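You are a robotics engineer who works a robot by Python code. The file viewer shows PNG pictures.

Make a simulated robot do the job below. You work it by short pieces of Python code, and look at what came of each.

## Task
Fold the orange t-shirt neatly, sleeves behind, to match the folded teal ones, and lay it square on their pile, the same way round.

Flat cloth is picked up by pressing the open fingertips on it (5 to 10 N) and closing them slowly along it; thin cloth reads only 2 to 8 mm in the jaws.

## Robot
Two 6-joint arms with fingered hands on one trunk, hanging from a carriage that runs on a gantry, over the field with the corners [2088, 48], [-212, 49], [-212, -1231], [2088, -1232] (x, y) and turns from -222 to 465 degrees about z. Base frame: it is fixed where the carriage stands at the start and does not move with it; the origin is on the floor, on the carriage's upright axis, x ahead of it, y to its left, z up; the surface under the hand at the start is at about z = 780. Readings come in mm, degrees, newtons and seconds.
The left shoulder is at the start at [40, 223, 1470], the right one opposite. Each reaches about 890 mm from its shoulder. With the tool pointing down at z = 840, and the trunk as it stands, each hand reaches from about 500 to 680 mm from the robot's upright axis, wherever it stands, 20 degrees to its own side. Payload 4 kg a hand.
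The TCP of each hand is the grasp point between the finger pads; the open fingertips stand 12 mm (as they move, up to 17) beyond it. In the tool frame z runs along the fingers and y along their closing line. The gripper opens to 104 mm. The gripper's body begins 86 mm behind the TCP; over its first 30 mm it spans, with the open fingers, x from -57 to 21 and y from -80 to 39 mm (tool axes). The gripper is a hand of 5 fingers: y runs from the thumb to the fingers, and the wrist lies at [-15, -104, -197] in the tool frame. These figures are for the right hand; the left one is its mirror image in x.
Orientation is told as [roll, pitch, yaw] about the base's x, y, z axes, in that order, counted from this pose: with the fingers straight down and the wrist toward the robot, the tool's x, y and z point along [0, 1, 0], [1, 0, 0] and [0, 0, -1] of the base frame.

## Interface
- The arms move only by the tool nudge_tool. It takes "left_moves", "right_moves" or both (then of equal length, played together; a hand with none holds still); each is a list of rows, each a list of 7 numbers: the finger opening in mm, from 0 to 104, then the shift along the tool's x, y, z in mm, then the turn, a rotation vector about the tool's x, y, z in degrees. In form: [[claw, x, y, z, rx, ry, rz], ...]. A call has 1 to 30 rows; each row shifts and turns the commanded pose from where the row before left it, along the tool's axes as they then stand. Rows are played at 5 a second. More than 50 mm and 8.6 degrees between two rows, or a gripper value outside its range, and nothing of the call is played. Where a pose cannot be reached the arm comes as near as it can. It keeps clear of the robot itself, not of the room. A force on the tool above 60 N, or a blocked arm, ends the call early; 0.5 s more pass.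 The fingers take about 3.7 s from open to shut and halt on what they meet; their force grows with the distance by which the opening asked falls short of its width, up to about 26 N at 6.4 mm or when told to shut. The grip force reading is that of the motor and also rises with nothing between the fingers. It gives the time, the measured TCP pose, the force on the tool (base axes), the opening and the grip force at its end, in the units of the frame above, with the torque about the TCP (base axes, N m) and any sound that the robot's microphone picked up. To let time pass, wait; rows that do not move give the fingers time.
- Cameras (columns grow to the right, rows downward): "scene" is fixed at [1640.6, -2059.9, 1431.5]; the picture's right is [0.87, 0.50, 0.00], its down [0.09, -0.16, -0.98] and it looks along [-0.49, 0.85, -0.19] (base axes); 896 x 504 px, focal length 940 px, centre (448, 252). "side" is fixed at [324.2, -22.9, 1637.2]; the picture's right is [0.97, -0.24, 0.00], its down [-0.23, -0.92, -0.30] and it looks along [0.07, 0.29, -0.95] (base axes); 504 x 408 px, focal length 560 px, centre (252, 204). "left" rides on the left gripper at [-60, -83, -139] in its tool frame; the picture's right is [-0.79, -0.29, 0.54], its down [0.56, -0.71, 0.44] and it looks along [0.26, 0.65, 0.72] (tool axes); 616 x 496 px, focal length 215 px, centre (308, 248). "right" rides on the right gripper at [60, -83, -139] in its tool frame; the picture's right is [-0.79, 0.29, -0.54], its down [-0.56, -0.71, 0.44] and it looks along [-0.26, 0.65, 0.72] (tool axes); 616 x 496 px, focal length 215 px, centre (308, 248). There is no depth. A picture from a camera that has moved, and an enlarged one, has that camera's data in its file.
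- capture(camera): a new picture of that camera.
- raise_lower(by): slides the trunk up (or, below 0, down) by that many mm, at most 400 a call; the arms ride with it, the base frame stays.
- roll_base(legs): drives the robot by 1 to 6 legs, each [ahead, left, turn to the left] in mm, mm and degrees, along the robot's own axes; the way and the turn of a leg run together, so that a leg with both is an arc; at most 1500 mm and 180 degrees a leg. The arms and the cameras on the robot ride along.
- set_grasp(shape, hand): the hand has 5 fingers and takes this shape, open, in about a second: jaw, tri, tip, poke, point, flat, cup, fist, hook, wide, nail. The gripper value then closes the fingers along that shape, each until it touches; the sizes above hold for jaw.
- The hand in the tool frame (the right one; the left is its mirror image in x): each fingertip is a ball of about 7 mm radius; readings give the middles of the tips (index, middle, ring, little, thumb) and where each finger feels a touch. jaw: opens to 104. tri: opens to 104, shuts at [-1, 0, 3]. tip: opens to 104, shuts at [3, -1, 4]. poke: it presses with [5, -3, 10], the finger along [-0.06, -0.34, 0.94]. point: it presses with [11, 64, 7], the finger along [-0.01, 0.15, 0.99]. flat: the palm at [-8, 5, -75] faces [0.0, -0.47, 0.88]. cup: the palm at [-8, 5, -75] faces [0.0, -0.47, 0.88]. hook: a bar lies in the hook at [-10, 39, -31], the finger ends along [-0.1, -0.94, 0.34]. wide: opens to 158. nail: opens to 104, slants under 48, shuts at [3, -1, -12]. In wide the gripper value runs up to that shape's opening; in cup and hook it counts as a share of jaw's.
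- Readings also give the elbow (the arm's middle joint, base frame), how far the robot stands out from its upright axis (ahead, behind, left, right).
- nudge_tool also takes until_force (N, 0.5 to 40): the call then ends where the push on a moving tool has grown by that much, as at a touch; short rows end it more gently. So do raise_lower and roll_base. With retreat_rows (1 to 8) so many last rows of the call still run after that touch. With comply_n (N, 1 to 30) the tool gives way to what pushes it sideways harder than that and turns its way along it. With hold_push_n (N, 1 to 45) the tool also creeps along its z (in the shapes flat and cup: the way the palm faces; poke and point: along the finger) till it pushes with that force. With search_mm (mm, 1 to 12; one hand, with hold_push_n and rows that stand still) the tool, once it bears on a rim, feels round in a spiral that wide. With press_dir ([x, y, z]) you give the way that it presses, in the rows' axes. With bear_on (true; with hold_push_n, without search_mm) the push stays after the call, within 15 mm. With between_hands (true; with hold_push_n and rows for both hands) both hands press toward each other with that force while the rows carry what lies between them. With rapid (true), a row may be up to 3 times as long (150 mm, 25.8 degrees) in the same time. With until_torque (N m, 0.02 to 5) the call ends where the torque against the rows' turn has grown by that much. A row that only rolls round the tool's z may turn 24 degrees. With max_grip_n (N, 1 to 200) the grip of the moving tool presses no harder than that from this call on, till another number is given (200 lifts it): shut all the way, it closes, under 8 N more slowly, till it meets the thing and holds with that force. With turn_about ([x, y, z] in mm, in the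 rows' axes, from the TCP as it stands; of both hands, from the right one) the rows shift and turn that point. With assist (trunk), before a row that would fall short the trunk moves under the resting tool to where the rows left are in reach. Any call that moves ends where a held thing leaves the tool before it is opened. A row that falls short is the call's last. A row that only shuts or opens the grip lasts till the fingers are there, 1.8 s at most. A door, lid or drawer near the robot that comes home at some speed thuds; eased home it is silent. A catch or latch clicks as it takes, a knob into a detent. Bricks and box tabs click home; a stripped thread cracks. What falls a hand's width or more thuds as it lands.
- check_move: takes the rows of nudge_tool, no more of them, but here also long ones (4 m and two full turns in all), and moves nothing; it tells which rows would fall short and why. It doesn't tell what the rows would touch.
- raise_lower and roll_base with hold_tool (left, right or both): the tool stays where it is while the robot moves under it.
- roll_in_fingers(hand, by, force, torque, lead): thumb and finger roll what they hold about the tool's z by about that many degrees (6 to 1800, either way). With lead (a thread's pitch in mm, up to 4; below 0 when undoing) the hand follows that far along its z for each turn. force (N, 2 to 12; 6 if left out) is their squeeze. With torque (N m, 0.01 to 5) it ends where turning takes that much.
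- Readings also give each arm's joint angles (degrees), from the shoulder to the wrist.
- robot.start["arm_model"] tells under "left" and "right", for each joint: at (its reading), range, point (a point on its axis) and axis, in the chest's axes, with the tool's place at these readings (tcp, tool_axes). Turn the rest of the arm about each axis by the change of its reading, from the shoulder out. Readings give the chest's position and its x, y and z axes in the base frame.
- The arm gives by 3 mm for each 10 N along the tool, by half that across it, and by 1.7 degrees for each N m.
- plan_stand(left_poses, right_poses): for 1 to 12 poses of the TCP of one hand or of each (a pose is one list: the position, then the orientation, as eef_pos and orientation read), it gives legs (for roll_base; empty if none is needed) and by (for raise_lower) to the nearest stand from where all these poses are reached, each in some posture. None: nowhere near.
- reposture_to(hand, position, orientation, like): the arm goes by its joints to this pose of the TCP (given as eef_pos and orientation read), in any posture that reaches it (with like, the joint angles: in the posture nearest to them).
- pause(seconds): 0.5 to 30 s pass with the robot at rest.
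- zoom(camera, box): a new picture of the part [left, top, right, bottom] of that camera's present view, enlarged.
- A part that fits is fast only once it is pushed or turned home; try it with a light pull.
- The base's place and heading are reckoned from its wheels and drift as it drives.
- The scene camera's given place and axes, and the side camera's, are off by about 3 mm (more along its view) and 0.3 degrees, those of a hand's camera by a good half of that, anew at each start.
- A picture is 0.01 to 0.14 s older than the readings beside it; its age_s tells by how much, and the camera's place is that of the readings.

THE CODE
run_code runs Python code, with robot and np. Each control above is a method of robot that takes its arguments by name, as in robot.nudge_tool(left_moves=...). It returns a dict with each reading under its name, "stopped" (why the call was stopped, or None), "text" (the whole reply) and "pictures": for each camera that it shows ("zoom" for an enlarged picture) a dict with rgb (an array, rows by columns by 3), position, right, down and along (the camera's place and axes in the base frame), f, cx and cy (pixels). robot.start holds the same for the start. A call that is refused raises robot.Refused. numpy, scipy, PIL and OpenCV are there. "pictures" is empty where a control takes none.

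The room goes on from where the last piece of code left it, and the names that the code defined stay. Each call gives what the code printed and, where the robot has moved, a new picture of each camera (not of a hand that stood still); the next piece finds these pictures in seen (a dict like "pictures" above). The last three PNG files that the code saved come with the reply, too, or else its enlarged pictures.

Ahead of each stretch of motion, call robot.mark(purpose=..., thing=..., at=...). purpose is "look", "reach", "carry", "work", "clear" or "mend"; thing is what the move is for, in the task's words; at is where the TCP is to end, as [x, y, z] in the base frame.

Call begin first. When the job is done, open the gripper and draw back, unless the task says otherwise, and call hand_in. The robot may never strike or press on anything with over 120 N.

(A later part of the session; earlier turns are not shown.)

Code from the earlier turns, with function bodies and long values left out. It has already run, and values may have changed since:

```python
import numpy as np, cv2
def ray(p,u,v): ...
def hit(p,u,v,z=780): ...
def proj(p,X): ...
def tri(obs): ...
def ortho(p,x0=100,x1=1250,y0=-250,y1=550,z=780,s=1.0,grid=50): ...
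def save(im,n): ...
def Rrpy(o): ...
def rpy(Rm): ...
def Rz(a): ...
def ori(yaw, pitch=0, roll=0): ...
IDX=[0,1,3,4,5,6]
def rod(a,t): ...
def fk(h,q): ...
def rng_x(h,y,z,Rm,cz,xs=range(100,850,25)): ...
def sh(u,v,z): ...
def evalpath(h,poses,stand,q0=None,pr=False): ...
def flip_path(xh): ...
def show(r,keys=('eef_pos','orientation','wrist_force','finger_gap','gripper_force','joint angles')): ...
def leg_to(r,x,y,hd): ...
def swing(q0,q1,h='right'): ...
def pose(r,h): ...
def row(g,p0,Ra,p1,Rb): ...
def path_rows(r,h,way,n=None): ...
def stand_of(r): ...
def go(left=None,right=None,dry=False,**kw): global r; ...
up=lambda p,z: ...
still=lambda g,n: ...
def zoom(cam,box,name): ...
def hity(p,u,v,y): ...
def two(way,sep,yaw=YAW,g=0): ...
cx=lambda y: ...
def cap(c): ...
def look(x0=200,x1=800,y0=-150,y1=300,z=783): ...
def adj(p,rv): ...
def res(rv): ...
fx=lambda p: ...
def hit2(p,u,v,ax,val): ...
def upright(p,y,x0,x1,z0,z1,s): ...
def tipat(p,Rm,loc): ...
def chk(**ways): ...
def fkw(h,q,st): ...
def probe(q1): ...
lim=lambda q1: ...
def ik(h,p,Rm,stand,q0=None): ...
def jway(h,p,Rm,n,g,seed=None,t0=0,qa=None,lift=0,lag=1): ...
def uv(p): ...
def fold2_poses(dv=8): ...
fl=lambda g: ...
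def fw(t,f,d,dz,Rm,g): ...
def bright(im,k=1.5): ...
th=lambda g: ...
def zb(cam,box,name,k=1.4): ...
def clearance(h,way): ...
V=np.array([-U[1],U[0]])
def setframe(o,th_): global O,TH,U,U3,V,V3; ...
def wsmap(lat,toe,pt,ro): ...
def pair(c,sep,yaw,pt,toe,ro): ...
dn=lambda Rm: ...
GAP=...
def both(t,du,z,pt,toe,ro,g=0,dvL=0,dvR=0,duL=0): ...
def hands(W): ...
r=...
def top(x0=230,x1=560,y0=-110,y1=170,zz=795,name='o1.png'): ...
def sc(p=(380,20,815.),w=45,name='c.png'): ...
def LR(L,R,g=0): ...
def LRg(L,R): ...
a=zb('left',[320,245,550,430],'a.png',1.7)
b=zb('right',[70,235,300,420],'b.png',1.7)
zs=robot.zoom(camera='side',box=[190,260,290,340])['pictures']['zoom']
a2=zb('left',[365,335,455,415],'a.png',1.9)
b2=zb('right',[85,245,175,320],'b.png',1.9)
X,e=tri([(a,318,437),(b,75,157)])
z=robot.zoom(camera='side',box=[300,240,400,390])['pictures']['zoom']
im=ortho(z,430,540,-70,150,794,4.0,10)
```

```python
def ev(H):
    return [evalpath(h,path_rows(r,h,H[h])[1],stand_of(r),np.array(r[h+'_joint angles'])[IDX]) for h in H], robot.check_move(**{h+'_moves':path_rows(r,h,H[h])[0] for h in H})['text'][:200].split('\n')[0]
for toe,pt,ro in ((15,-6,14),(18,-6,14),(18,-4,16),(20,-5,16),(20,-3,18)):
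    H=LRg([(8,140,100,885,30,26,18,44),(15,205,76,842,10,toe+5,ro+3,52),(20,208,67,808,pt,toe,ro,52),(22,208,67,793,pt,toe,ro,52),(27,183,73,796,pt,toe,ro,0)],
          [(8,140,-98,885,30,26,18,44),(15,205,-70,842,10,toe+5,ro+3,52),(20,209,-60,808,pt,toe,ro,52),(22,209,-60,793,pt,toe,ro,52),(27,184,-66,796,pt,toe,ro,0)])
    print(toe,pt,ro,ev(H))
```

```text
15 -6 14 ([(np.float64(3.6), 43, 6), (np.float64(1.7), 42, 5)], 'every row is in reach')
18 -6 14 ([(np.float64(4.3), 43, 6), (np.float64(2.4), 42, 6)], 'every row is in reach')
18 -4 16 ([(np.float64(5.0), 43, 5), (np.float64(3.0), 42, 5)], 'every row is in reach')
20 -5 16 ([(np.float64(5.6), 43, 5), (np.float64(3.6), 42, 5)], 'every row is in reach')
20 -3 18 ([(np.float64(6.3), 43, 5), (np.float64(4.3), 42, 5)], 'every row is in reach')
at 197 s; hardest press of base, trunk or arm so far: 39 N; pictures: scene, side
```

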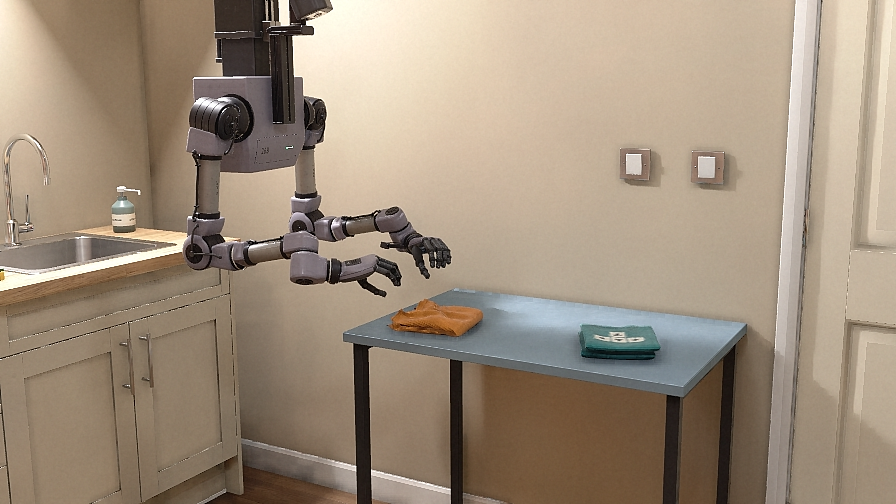

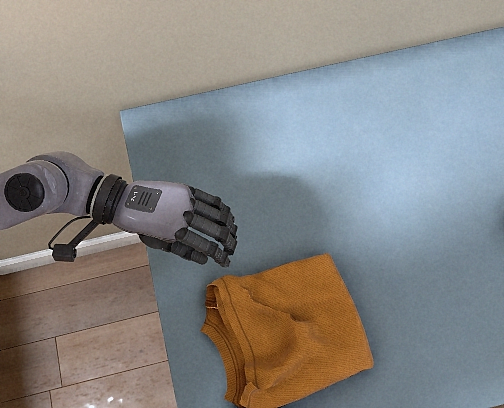

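```python
toe,pt,ro=15,-6,14
H=LRg([(8,140,98,885,30,26,18,44),(15,205,73,842,10,toe+5,ro+3,52),(20,209,63,806,pt,toe,ro,52)],
      [(8,140,-96,885,30,26,18,44),(15,205,-68,842,10,toe+5,ro+3,52),(20,210,-57,806,pt,toe,ro,52)])
print(ev(H),clearance('left',H['left'])[0].max())
robot.mark(purpose='reach',thing='orange t-shirt',at=[float(x) for x in sh(209,63,795)])
go(**H)
for h in ('left','right'):
    p,R=pose(r,h);T=np.array(r[h+'_fingertips'])@R.T+p
    print(h,[np.r_[uv(t),t[2]].round().tolist() for t in T])
z=top();sc((450,20,810),48)
```

```text
([(np.float64(4.7), 43, 6), (np.float64(2.5), 42, 6)], 'every row is in reach') 273.0
t 202.7 stopped None base [-154.5, -41.1, 7.0] chest [-154.4, -40.0, 1328.2]
  left eef_pos=[478.9 101.2 806.3] orientation=[-14.    5.8  -9.5] wrist_force=[0.2 0.3 0.3] finger_gap=52.2 gripper_force=0.0 joint angles=[ 39.6 -13.3   0.   42.8   8.1 -54.   -8.5]
  right eef_pos=[492.5 -17.3 806.7] orientation=[14.1  5.6 20.3] wrist_force=[0.2 0.3 0.4] finger_gap=51.0 gripper_force=0.1 joint angles=[ 37.9 -14.3   0.   44.8   4.8 -53.1  -3.9]
left [[238.0, 45.0, 801.0], [244.0, 62.0, 796.0], [248.0, 81.0, 796.0], [256.0, 103.0, 802.0], [177.0, 70.0, 806.0]]
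right [[243.0, -40.0, 802.0], [246.0, -57.0, 797.0], [251.0, -75.0, 796.0], [257.0, -98.0, 802.0], [179.0, -65.0, 808.0]]
at 203 s; hardest press of base, trunk or arm so far: 39 N; pictures: scene, right, left, side, o1.png, c.png
```

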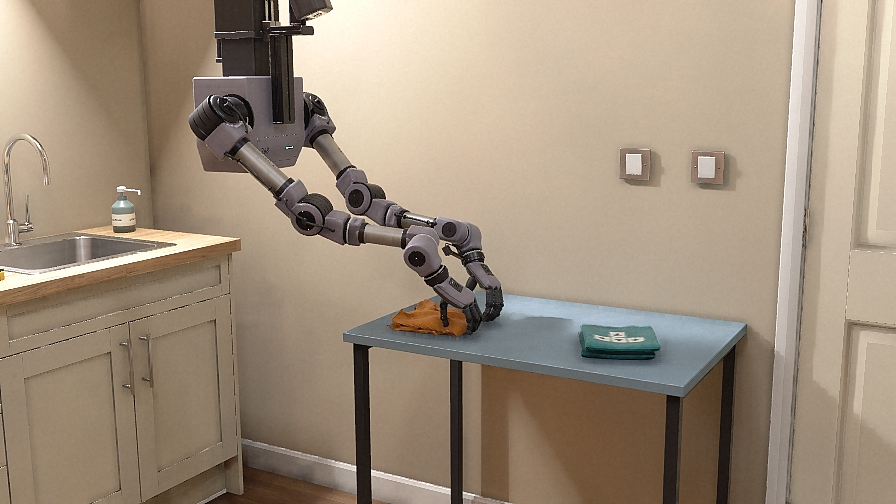

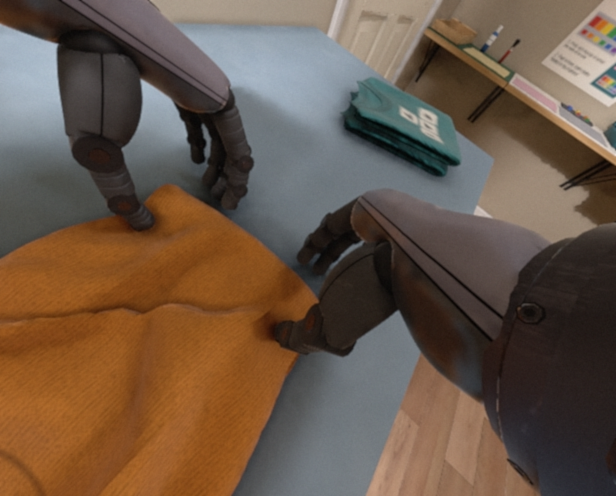

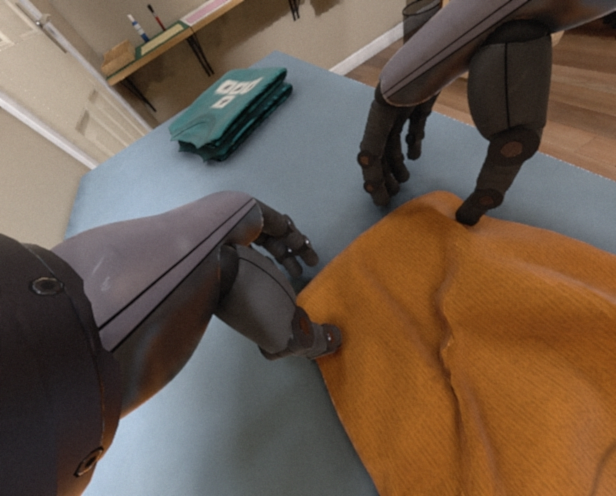

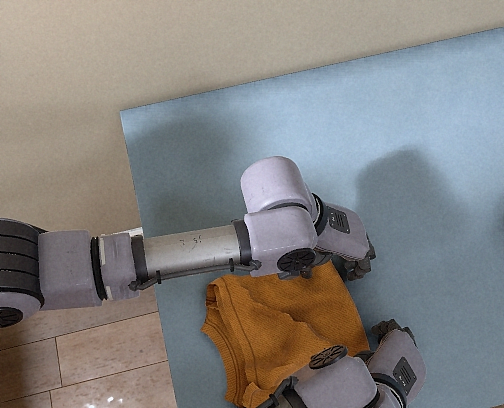

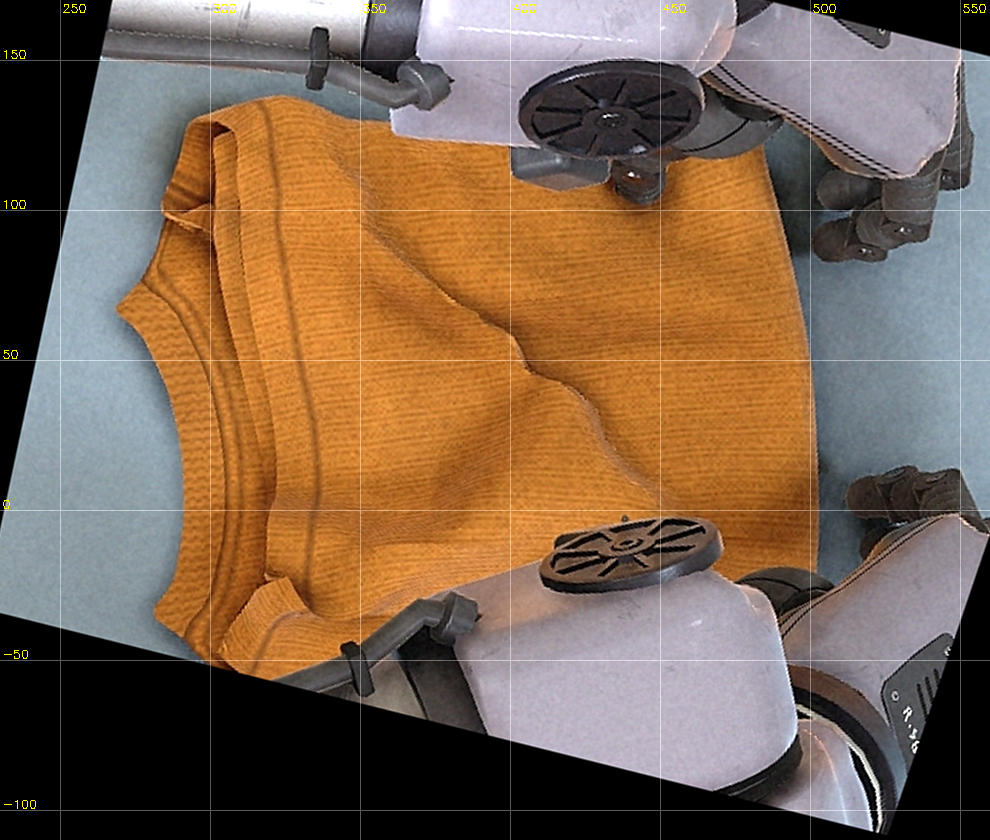

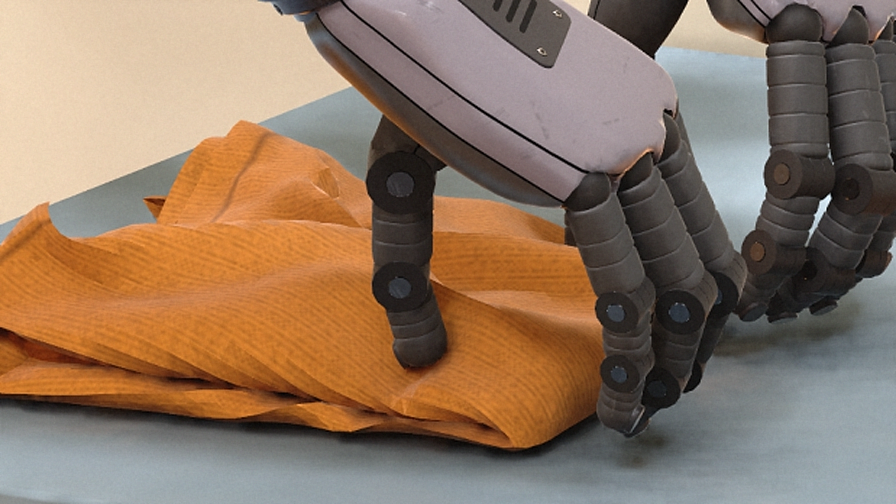

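```python
pt=-2.5
H=LRg([(3,209,63,798,pt,toe,ro,52)],[(3,210,-57,798,pt,toe,ro,52)])
robot.mark(purpose='reach',thing='orange t-shirt',at=[float(x) for x in sh(185,68,795)])
go(**H)
r=robot.nudge_tool(left_moves=still(52,4),right_moves=still(52,4),hold_push_n=4);show(r)
def tips():
    for h in ('left','right'):
        p,R=pose(r,h);T=np.array(r[h+'_fingertips'])@R.T+p
        print(h,[np.r_[uv(t),t[2]].round().tolist() for t in T],{k:v for k,v in r.items() if k.startswith(h) and 'touch' in k})
tips();sc((450,20,810),48)
```

```text
t 203.8 stopped None base [-154.5, -41.0, 7.0] chest [-154.5, -39.9, 1328.3]
  left eef_pos=[477.6 102.1 799.4] orientation=[-14.1   2.4  -9.6] wrist_force=[0.  0.5 1.2] finger_gap=51.8 gripper_force=0.1 joint angles=[ 36.7 -13.    0.   45.9   9.6 -51.3 -10.7]
  right eef_pos=[489.2 -17.5 798. ] orientation=[13.6  2.8 20.6] wrist_force=[0.3 0.  0.7] finger_gap=51.0 gripper_force=0.1 joint angles=[ 35.3 -14.4   0.   47.2   5.1 -50.4  -5.8]
t 205.1 stopped None base [-154.5, -41.1, 7.0] chest [-154.1, -40.0, 1328.3]
  left eef_pos=[478.6 101.5 798.8] orientation=[-14.1   2.6  -9.5] wrist_force=[ 0.2 -0.2  5.1] finger_gap=52.8 gripper_force=0.0 joint angles=[ 37.1 -13.    0.   45.2   9.5 -51.  -10.5]
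  right eef_pos=[490.3 -17.3 796.9] orientation=[13.8  2.4 20.6] wrist_force=[ 0.3 -0.3  3.6] finger_gap=51.8 gripper_force=0.1 joint angles=[ 35.2 -14.4   0.   46.9   5.5 -49.8  -6.1]
left [[238.0, 46.0, 795.0], [244.0, 62.0, 790.0], [249.0, 81.0, 790.0], [256.0, 103.0, 796.0], [177.0, 70.0, 798.0]] {}
right [[241.0, -40.0, 794.0], [244.0, -57.0, 790.0], [249.0, -75.0, 788.0], [255.0, -98.0, 795.0], [177.0, -65.0, 796.0]] {'right_touch': [None, None, [-32.7, 32.6, 8.0], None, None]}
at 205 s; hardest press of base, trunk or arm so far: 39 N; pictures: scene, right, left, side, c.png
```

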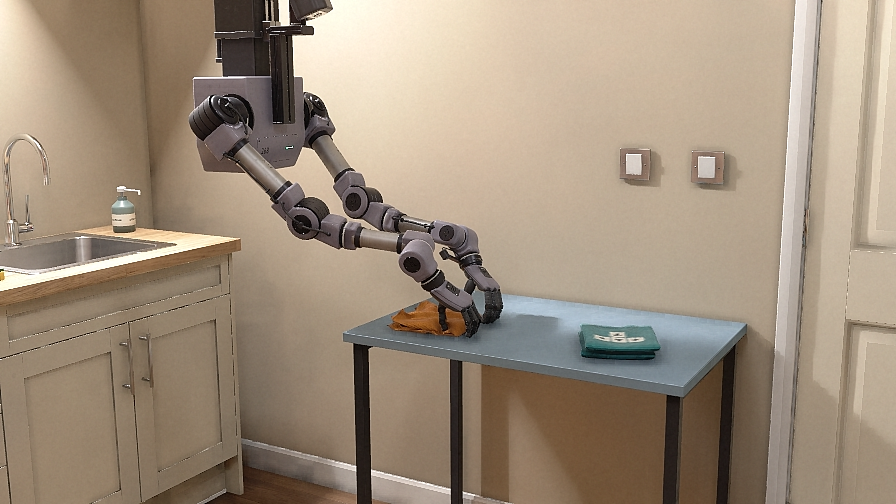

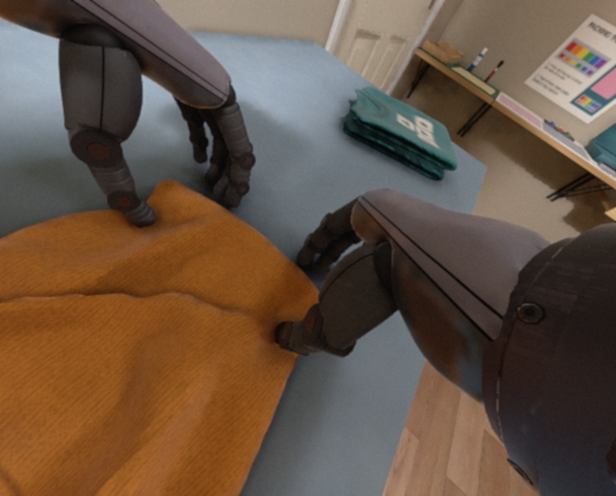

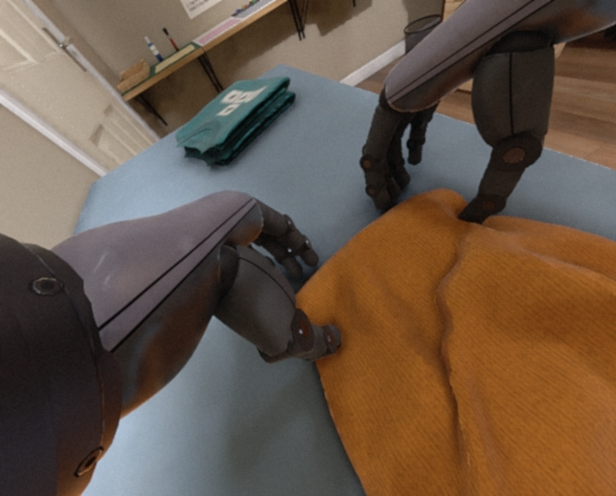

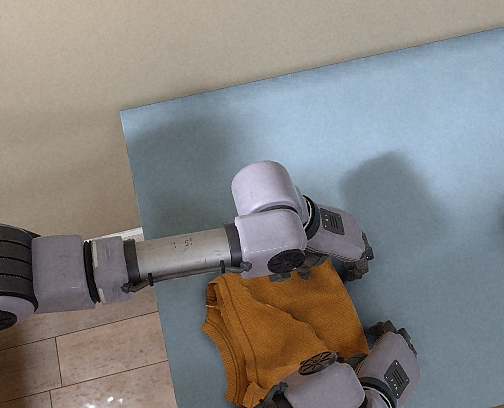

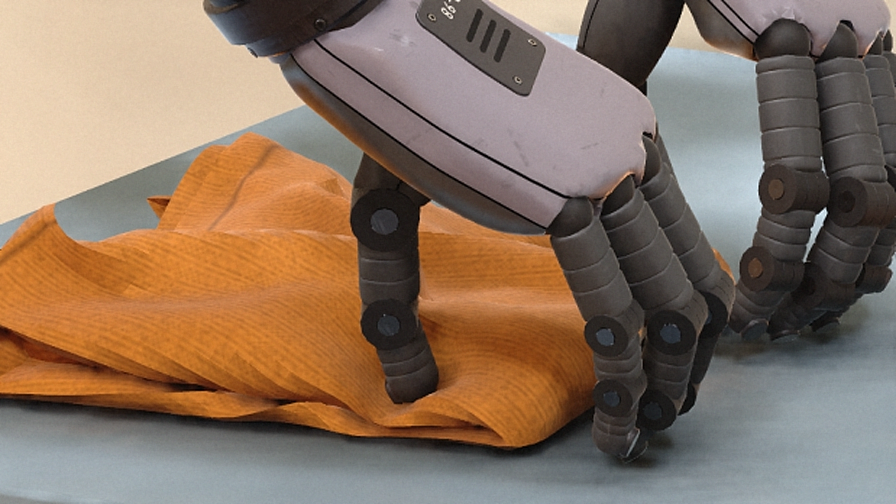

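```python
rows=[[g,0,-2.0,0,0,0,0] for g in range(48,10,-4)]+[[0,0,-1,0,0,0,0]]+still(0,4)
r=robot.nudge_tool(left_moves=rows,right_moves=rows,hold_push_n=3,max_grip_n=12);GAP.update(left=0,right=0);show(r)
tips();sc((450,20,810),48)
a=zb('left',[250,150,520,370],'a.png',1.7);b=zb('right',[100,150,370,370],'b.png',1.7)
```

```text
t 210.6 stopped None base [-154.5, -41.0, 7.0] chest [-154.0, -39.8, 1328.2]
  left eef_pos=[458.2 105.3 801.4] orientation=[-14.1   2.3  -9.6] wrist_force=[ 0.5 -1.1  4.4] finger_gap=0.0 gripper_force=11.6 joint angles=[ 31.3 -13.3   0.   55.4   8.8 -55.5 -10.8]
  right eef_pos=[470.3 -23.5 795. ] orientation=[13.9  2.5 20.7] wrist_force=[0.9 1.7 4.2] finger_gap=10.0 gripper_force=11.7 joint angles=[ 30.1 -14.7   0.   55.3   4.9 -53.2  -6.7]
left [[192.0, 60.0, 798.0], [196.0, 75.0, 794.0], [196.0, 93.0, 795.0], [203.0, 111.0, 803.0], [176.0, 71.0, 798.0]] {}
right [[199.0, -50.0, 793.0], [202.0, -66.0, 790.0], [203.0, -84.0, 788.0], [211.0, -103.0, 796.0], [183.0, -63.0, 795.0]] {'right_touch': [None, None, [-29.6, 5.7, 7.7], None, None]}
at 211 s; hardest press of base, trunk or arm so far: 39 N; pictures: scene, right, left, side, c.png, a.png, b.png
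```

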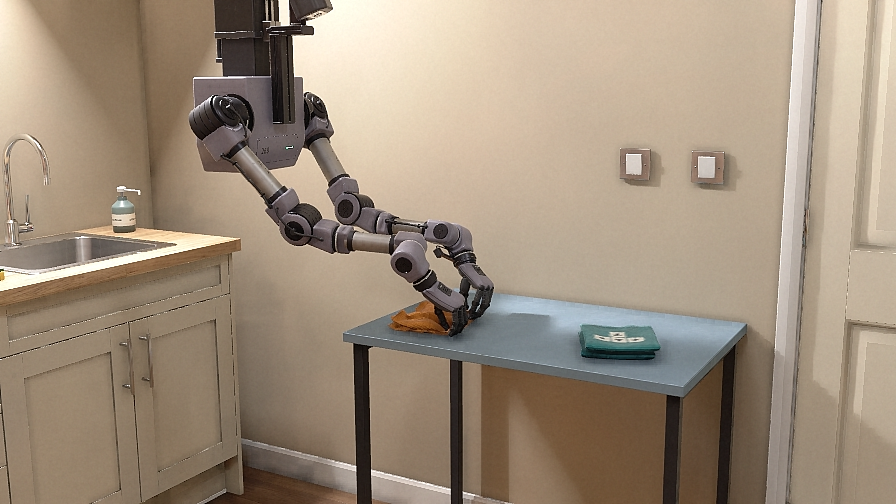

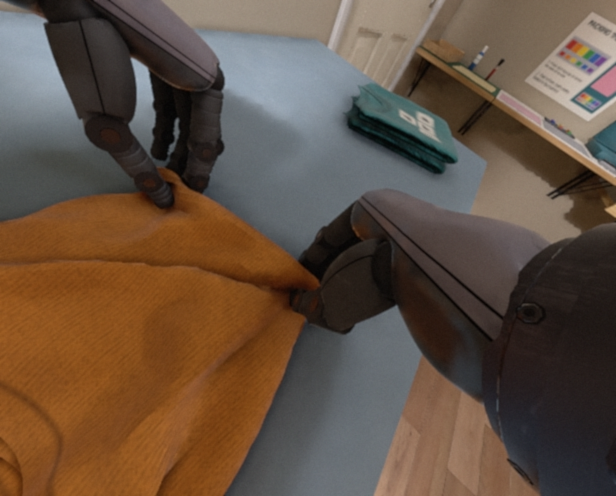

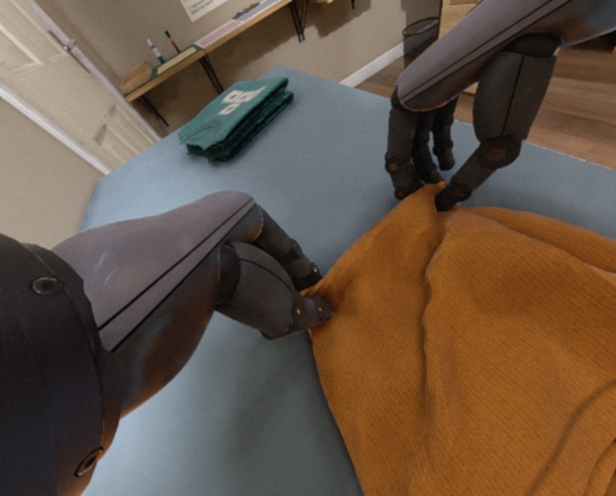

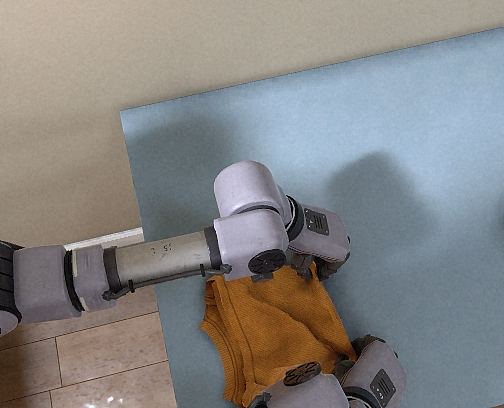

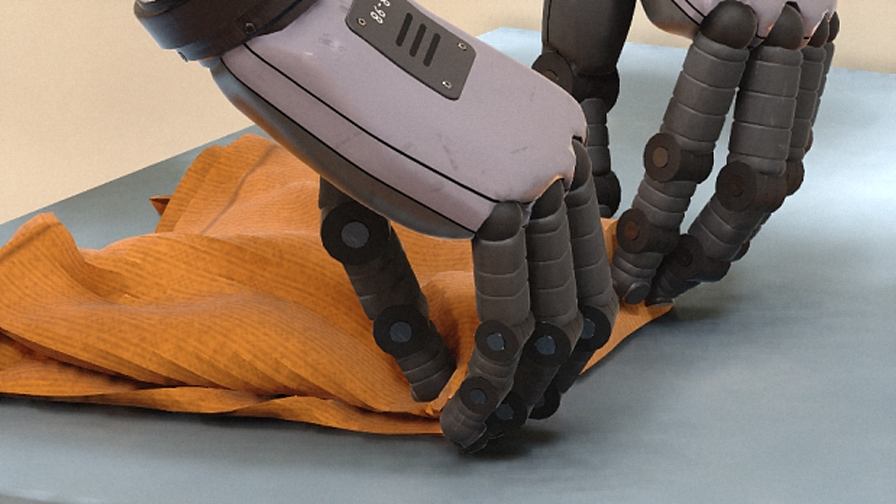

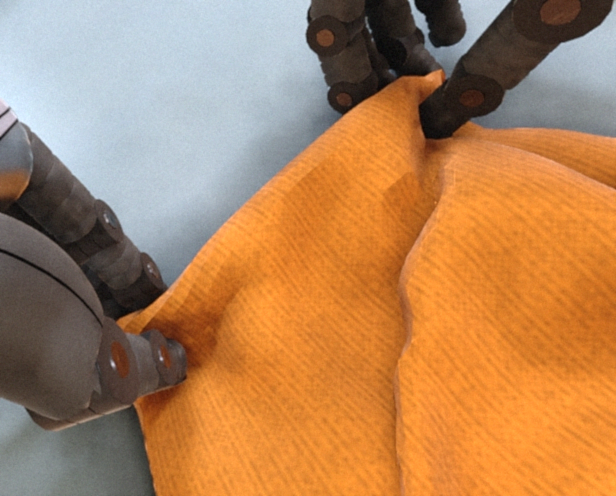

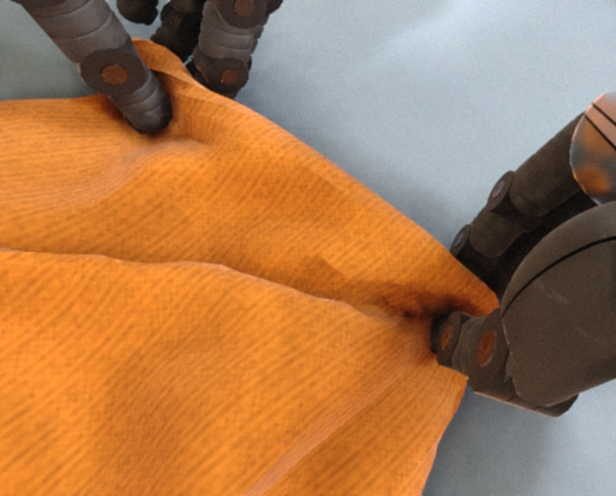

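```python
c=proj(cap('scene'),sh(195,75,795));zb('scene',[int(c[0]-22),int(c[1]-14),int(c[0]+22),int(c[1]+12)],'c.png',1.5)
b=zb('right',[135,150,225,222],'b.png',1.9)
z=zb('side',[285,240,355,297],'a.png',1.7)
print(r['left_fingertips'],r['right_fingertips'])
```

```text
[[-6.6, 4.7, 5.0], [10.0, 4.6, 5.2], [25.8, -0.2, -0.2], [43.0, 1.0, -12.7], [-0.1, -13.8, 4.0]] [[7.5, 12.1, 3.7], [-9.3, 10.8, 2.7], [-26.3, 6.7, 0.2], [-44.4, 8.9, -12.2], [0.2, -6.6, 0.7]]
at 211 s; hardest press of base, trunk or arm so far: 39 N; pictures: c.png, b.png, a.png
```

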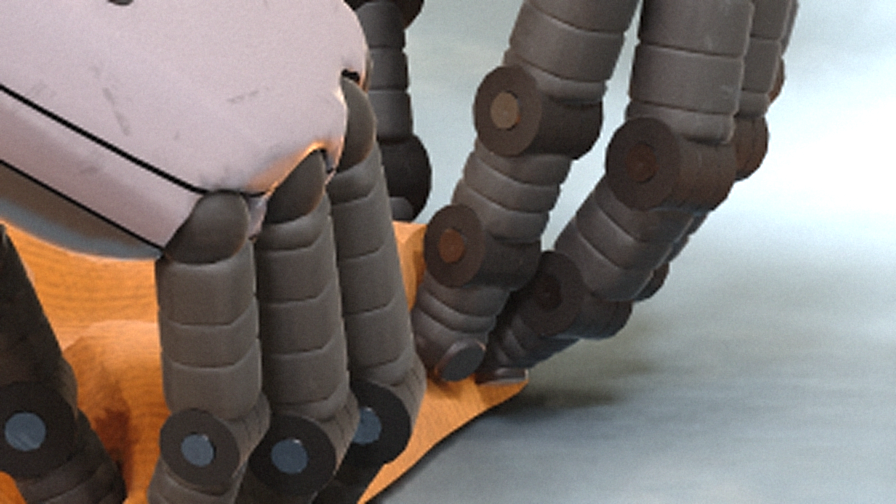

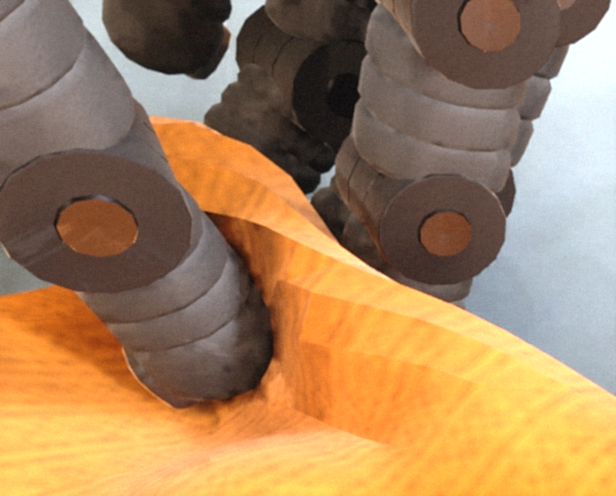

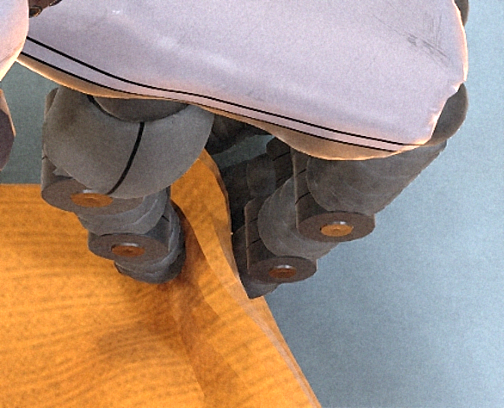

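```python
robot.mark(purpose='carry',thing='orange t-shirt',at=[464,41,1005])
r=robot.raise_lower(by=80);show(r);tips()
sc((420,20,840),55)
a=zb('left',[250,130,560,430],'a.png',1.7);b=zb('right',[60,130,370,430],'b.png',1.7)
```

```text
t 213.0 stopped None base [-154.5, -41.1, 7.0] chest [-154.8, -40.0, 1408.1]
  left eef_pos=[456.5 104.8 878.8] orientation=[-14.1   2.4  -9.6] wrist_force=[ 0.2 -0.7 -0.3] finger_gap=0.0 gripper_force=12.1 joint angles=[ 31.3 -13.3   0.   55.    8.7 -55.2 -10.9]
  right eef_pos=[468.  -23.7 873.2] orientation=[14.   2.7 20.6] wrist_force=[-0.1  1.3  0.4] finger_gap=7.2 gripper_force=5.6 joint angles=[ 30.  -14.8   0.   55.2   4.9 -53.3  -6.6]
left [[191.0, 60.0, 875.0], [195.0, 75.0, 871.0], [196.0, 93.0, 873.0], [201.0, 111.0, 881.0], [176.0, 70.0, 876.0]] {}
right [[197.0, -52.0, 870.0], [199.0, -66.0, 866.0], [198.0, -84.0, 867.0], [206.0, -104.0, 874.0], [179.0, -62.0, 871.0]] {}
at 214 s; hardest press of base, trunk or arm so far: 39 N; pictures: scene, right, left, side, c.png, a.png, b.png
```

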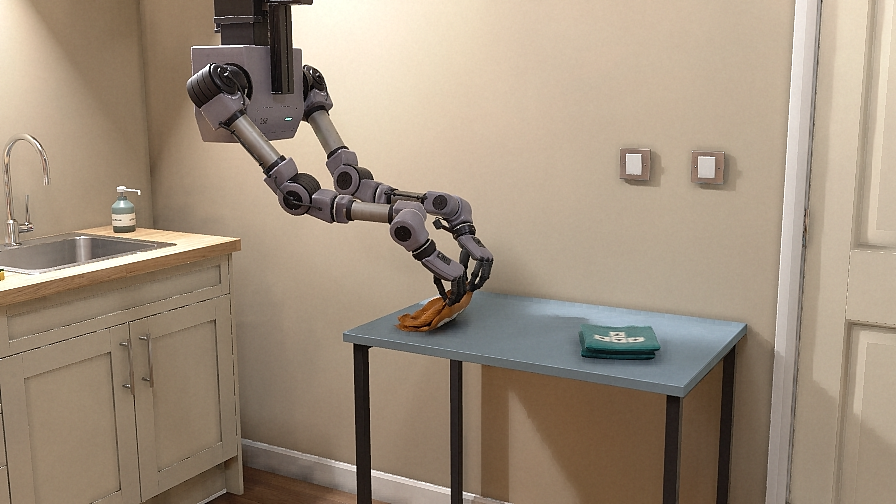

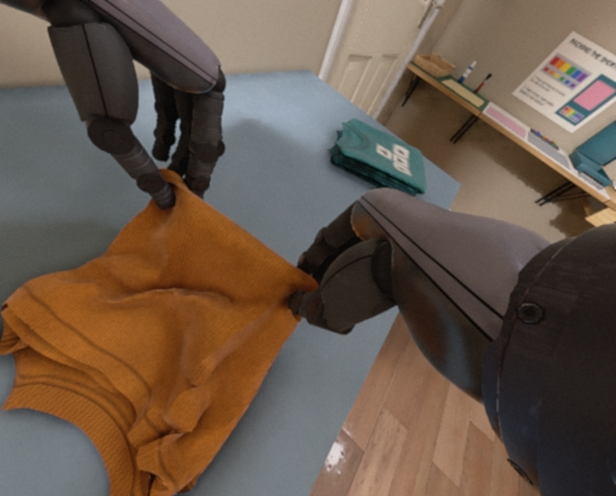

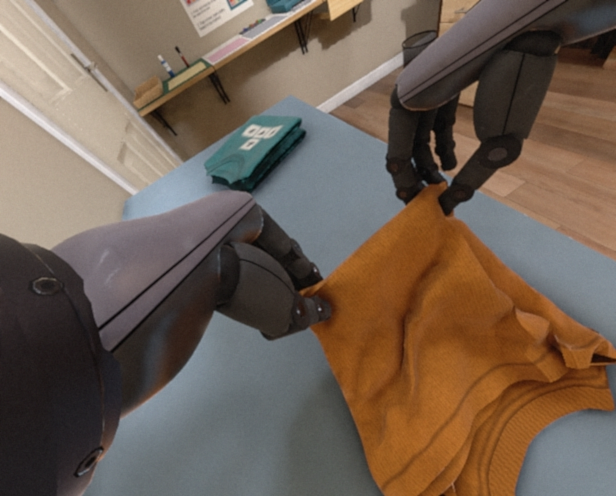

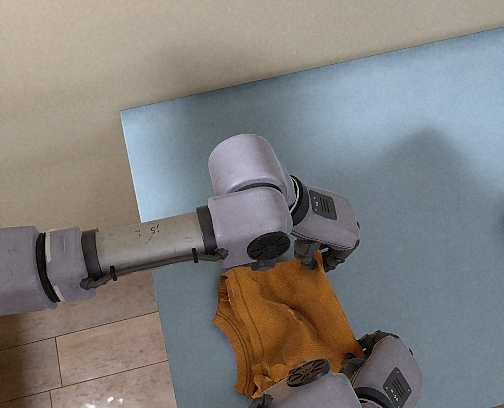

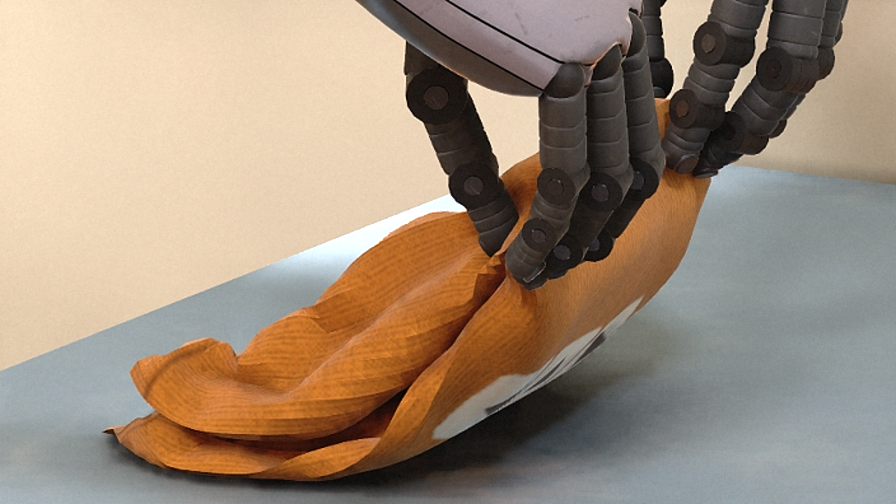

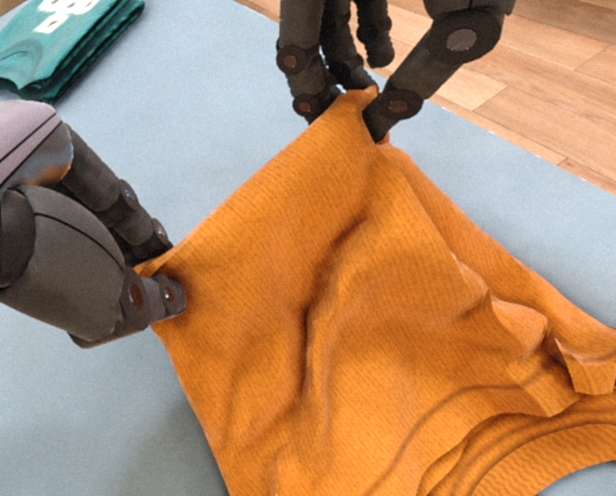

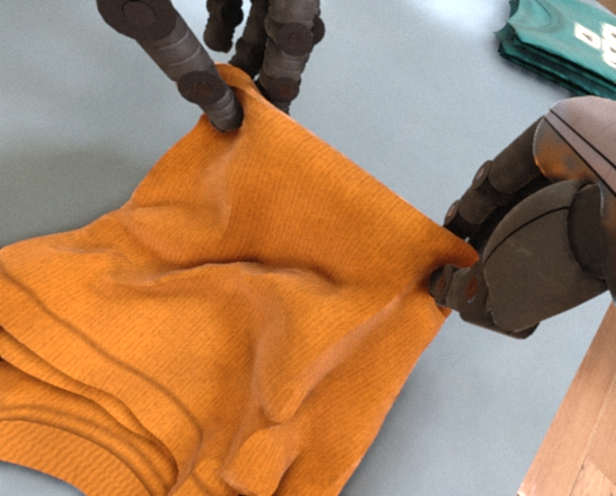

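```python
print(uv(r['left_eef_pos']),uv(r['right_eef_pos']))
r=robot.nudge_tool(left_moves=still(0,2),right_moves=still(0,2),max_grip_n=14);show(r)
r=robot.raise_lower(by=135);show(r);tips()
sc((450,20,900),70)
a=zb('left',[250,130,616,496],'a.png',1.7);b=zb('right',[0,130,370,496],'b.png',1.7)
```

```text
[188.2  67.9] [187.6 -61.1]
t 214.2 stopped None base [-154.5, -41.0, 7.0] chest [-154.6, -40.0, 1408.1]
  left eef_pos=[456.8 104.8 879.2] orientation=[-14.1   2.4  -9.6] wrist_force=[ 0.4 -0.8  0. ] finger_gap=0.0 gripper_force=14.0 joint angles=[ 31.3 -13.3   0.   55.1   8.7 -55.2 -10.9]
  right eef_pos=[468.6 -24.  873.3] orientation=[14.   2.7 20.6] wrist_force=[0.  1.3 0.3] finger_gap=7.2 gripper_force=6.9 joint angles=[ 30.  -14.7   0.   55.2   5.  -53.3  -6.7]
t 216.5 stopped None base [-154.5, -41.1, 7.0] chest [-154.7, -39.9, 1543.0]
  left eef_pos=[ 456.4  105.4 1013.4] orientation=[-14.1   2.4  -9.6] wrist_force=[ 0.4 -1.  -0.4] finger_gap=0.0 gripper_force=14.2 joint angles=[ 31.2 -13.2   0.   55.1   8.8 -55.1 -10.9]
  right eef_pos=[ 468.7  -23.8 1007.8] orientation=[14.   2.7 20.6] wrist_force=[-0.2  1.2  0.5] finger_gap=7.2 gripper_force=6.3 joint angles=[ 30.1 -14.7   0.   55.    5.  -53.1  -6.7]
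left [[191.0, 61.0, 1010.0], [195.0, 76.0, 1006.0], [196.0, 93.0, 1008.0], [201.0, 111.0, 1015.0], [176.0, 71.0, 1010.0]] {}
right [[197.0, -52.0, 1005.0], [199.0, -66.0, 1001.0], [199.0, -84.0, 1001.0], [206.0, -104.0, 1008.0], [180.0, -63.0, 1006.0]] {}
at 217 s; hardest press of base, trunk or arm so far: 39 N; pictures: scene, right, left, side, c.png, a.png, b.png
```

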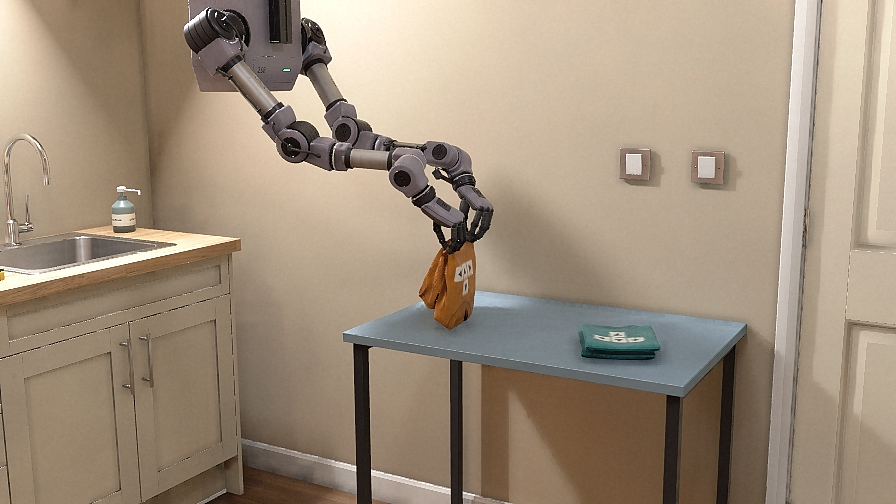

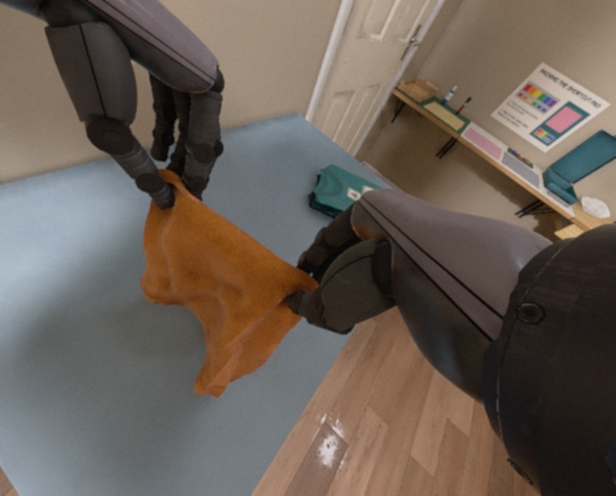

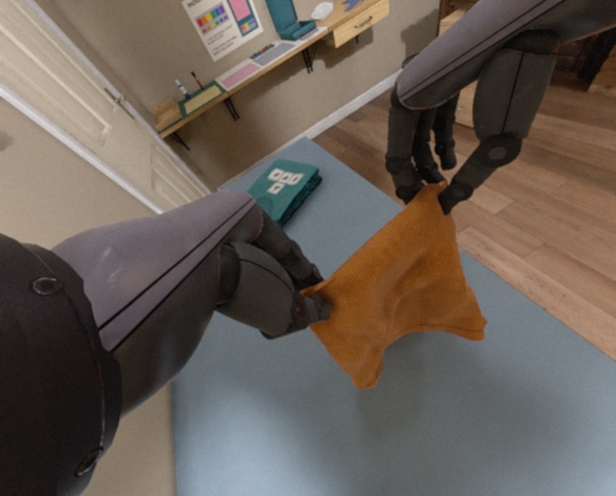

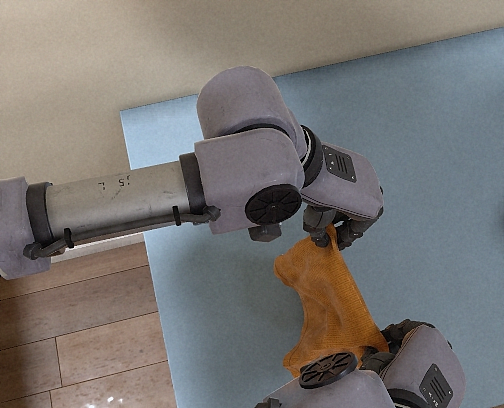

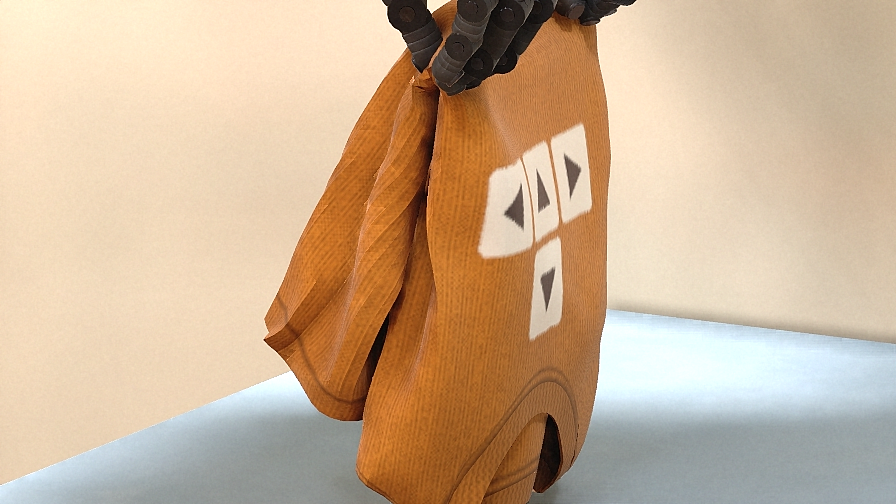

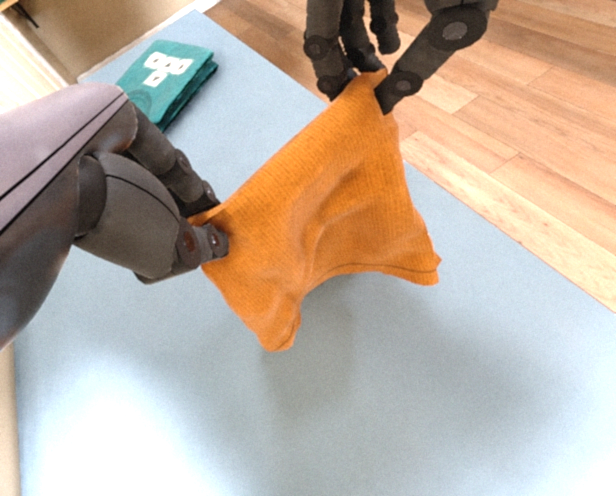

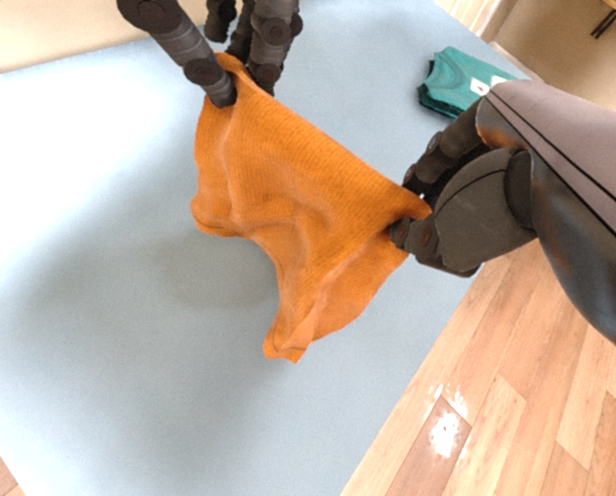

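```python
s_=zb('scene',[400,235,500,335],'c.png',1.3)
print(s_['rgb'].shape)
a=zb('left',[290,170,510,400],'a.png',1.3);b=zb('right',[110,170,340,410],'b.png',1.3)
```

```text
(504, 896, 3)
at 219 s; hardest press of base, trunk or arm so far: 39 N; pictures: c.png, a.png, b.png
```

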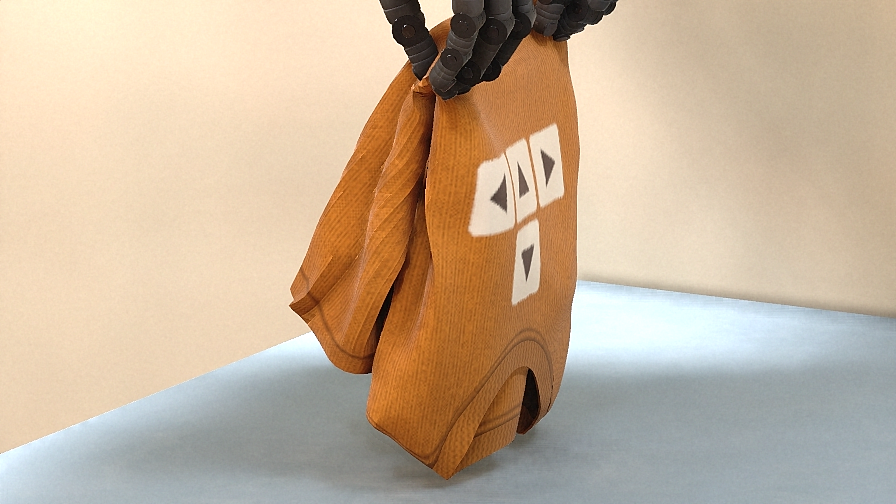

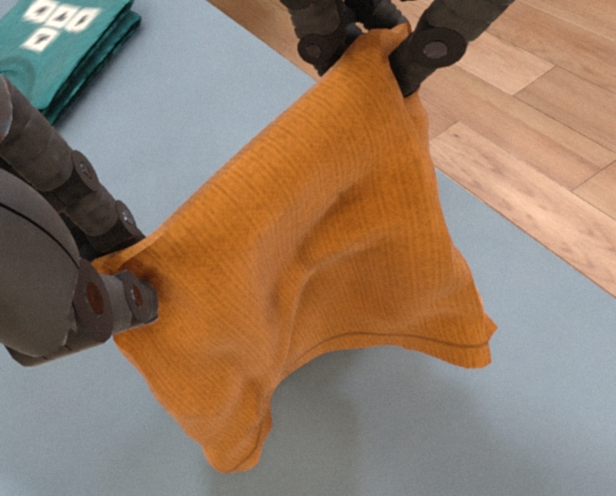

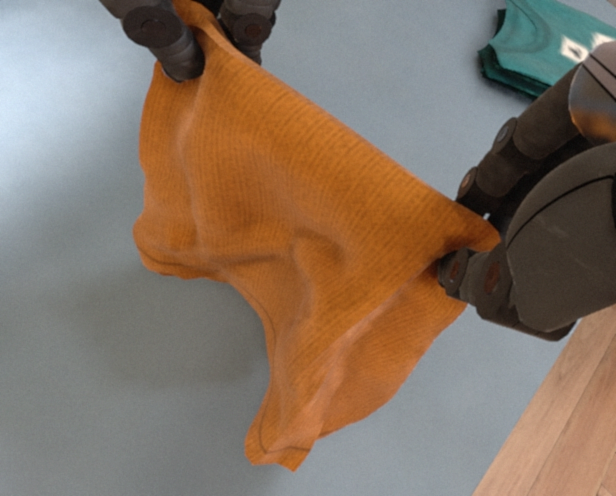

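```python
zs=zb('side',[255,215,425,408],'s.png',1.4)
def T(n,o):
    X,e=tri(o);print(n,X.round(),uv(X).round(),[np.round(x).tolist() for x in e])
T('near pleat',[(a,495,328),(b,296,470)])
T('near pleat2',[(a,488,365),(b,248,462)])
T('near pleat+scene',[(a,488,365),(b,248,462),(s_,291,290)])
T('far corner',[(a,222,472),(b,136,235)])
T('hem mid',[(a,350,347),(b,262,315)])
def onplane_v(p,u_,v_,vv):
    d=ray(p,u_,v_);o=p['position'];t=(vv-uv(o)[1])/(d[:2]@V);X=o+t*d;return X
for n,(u_,v_,vv) in dict(neartip=(447,479,-53),fartip=(525,432,50),nearsh=(369,420,-80),nearhem=(368,373,-85),pinchR=(420,85,-85)).items():
    X=onplane_v(s_,u_,v_,vv);print(n,uv(X).round(),X[2].round())
```

```text
near pleat [382. -31. 877.] [101. -61.] [[-3.0, -2.0], [-2.0, 3.0]]
near pleat2 [371. -12. 885.] [ 92. -40.] [[-2.0, -2.0], [-2.0, 2.0]]
near pleat+scene [372. -14. 869.] [ 93. -42.] [[-11.0, 1.0], [5.0, 2.0], [-6.0, -3.0]]
far corner [398. 124. 875.] [131.  93.] [[-2.0, -4.0], [-3.0, 2.0]]
hem mid [411.  35. 898.] [137.   3.] [[-7.0, -8.0], [-8.0, 7.0]]
neartip [191. -53.] 779.0
fartip [190.  50.] 779.0
nearsh [159. -80.] 814.0
nearhem [161. -85.] 840.0
pinchR [190. -85.] 991.0
at 219 s; hardest press of base, trunk or arm so far: 39 N; pictures: s.png
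```

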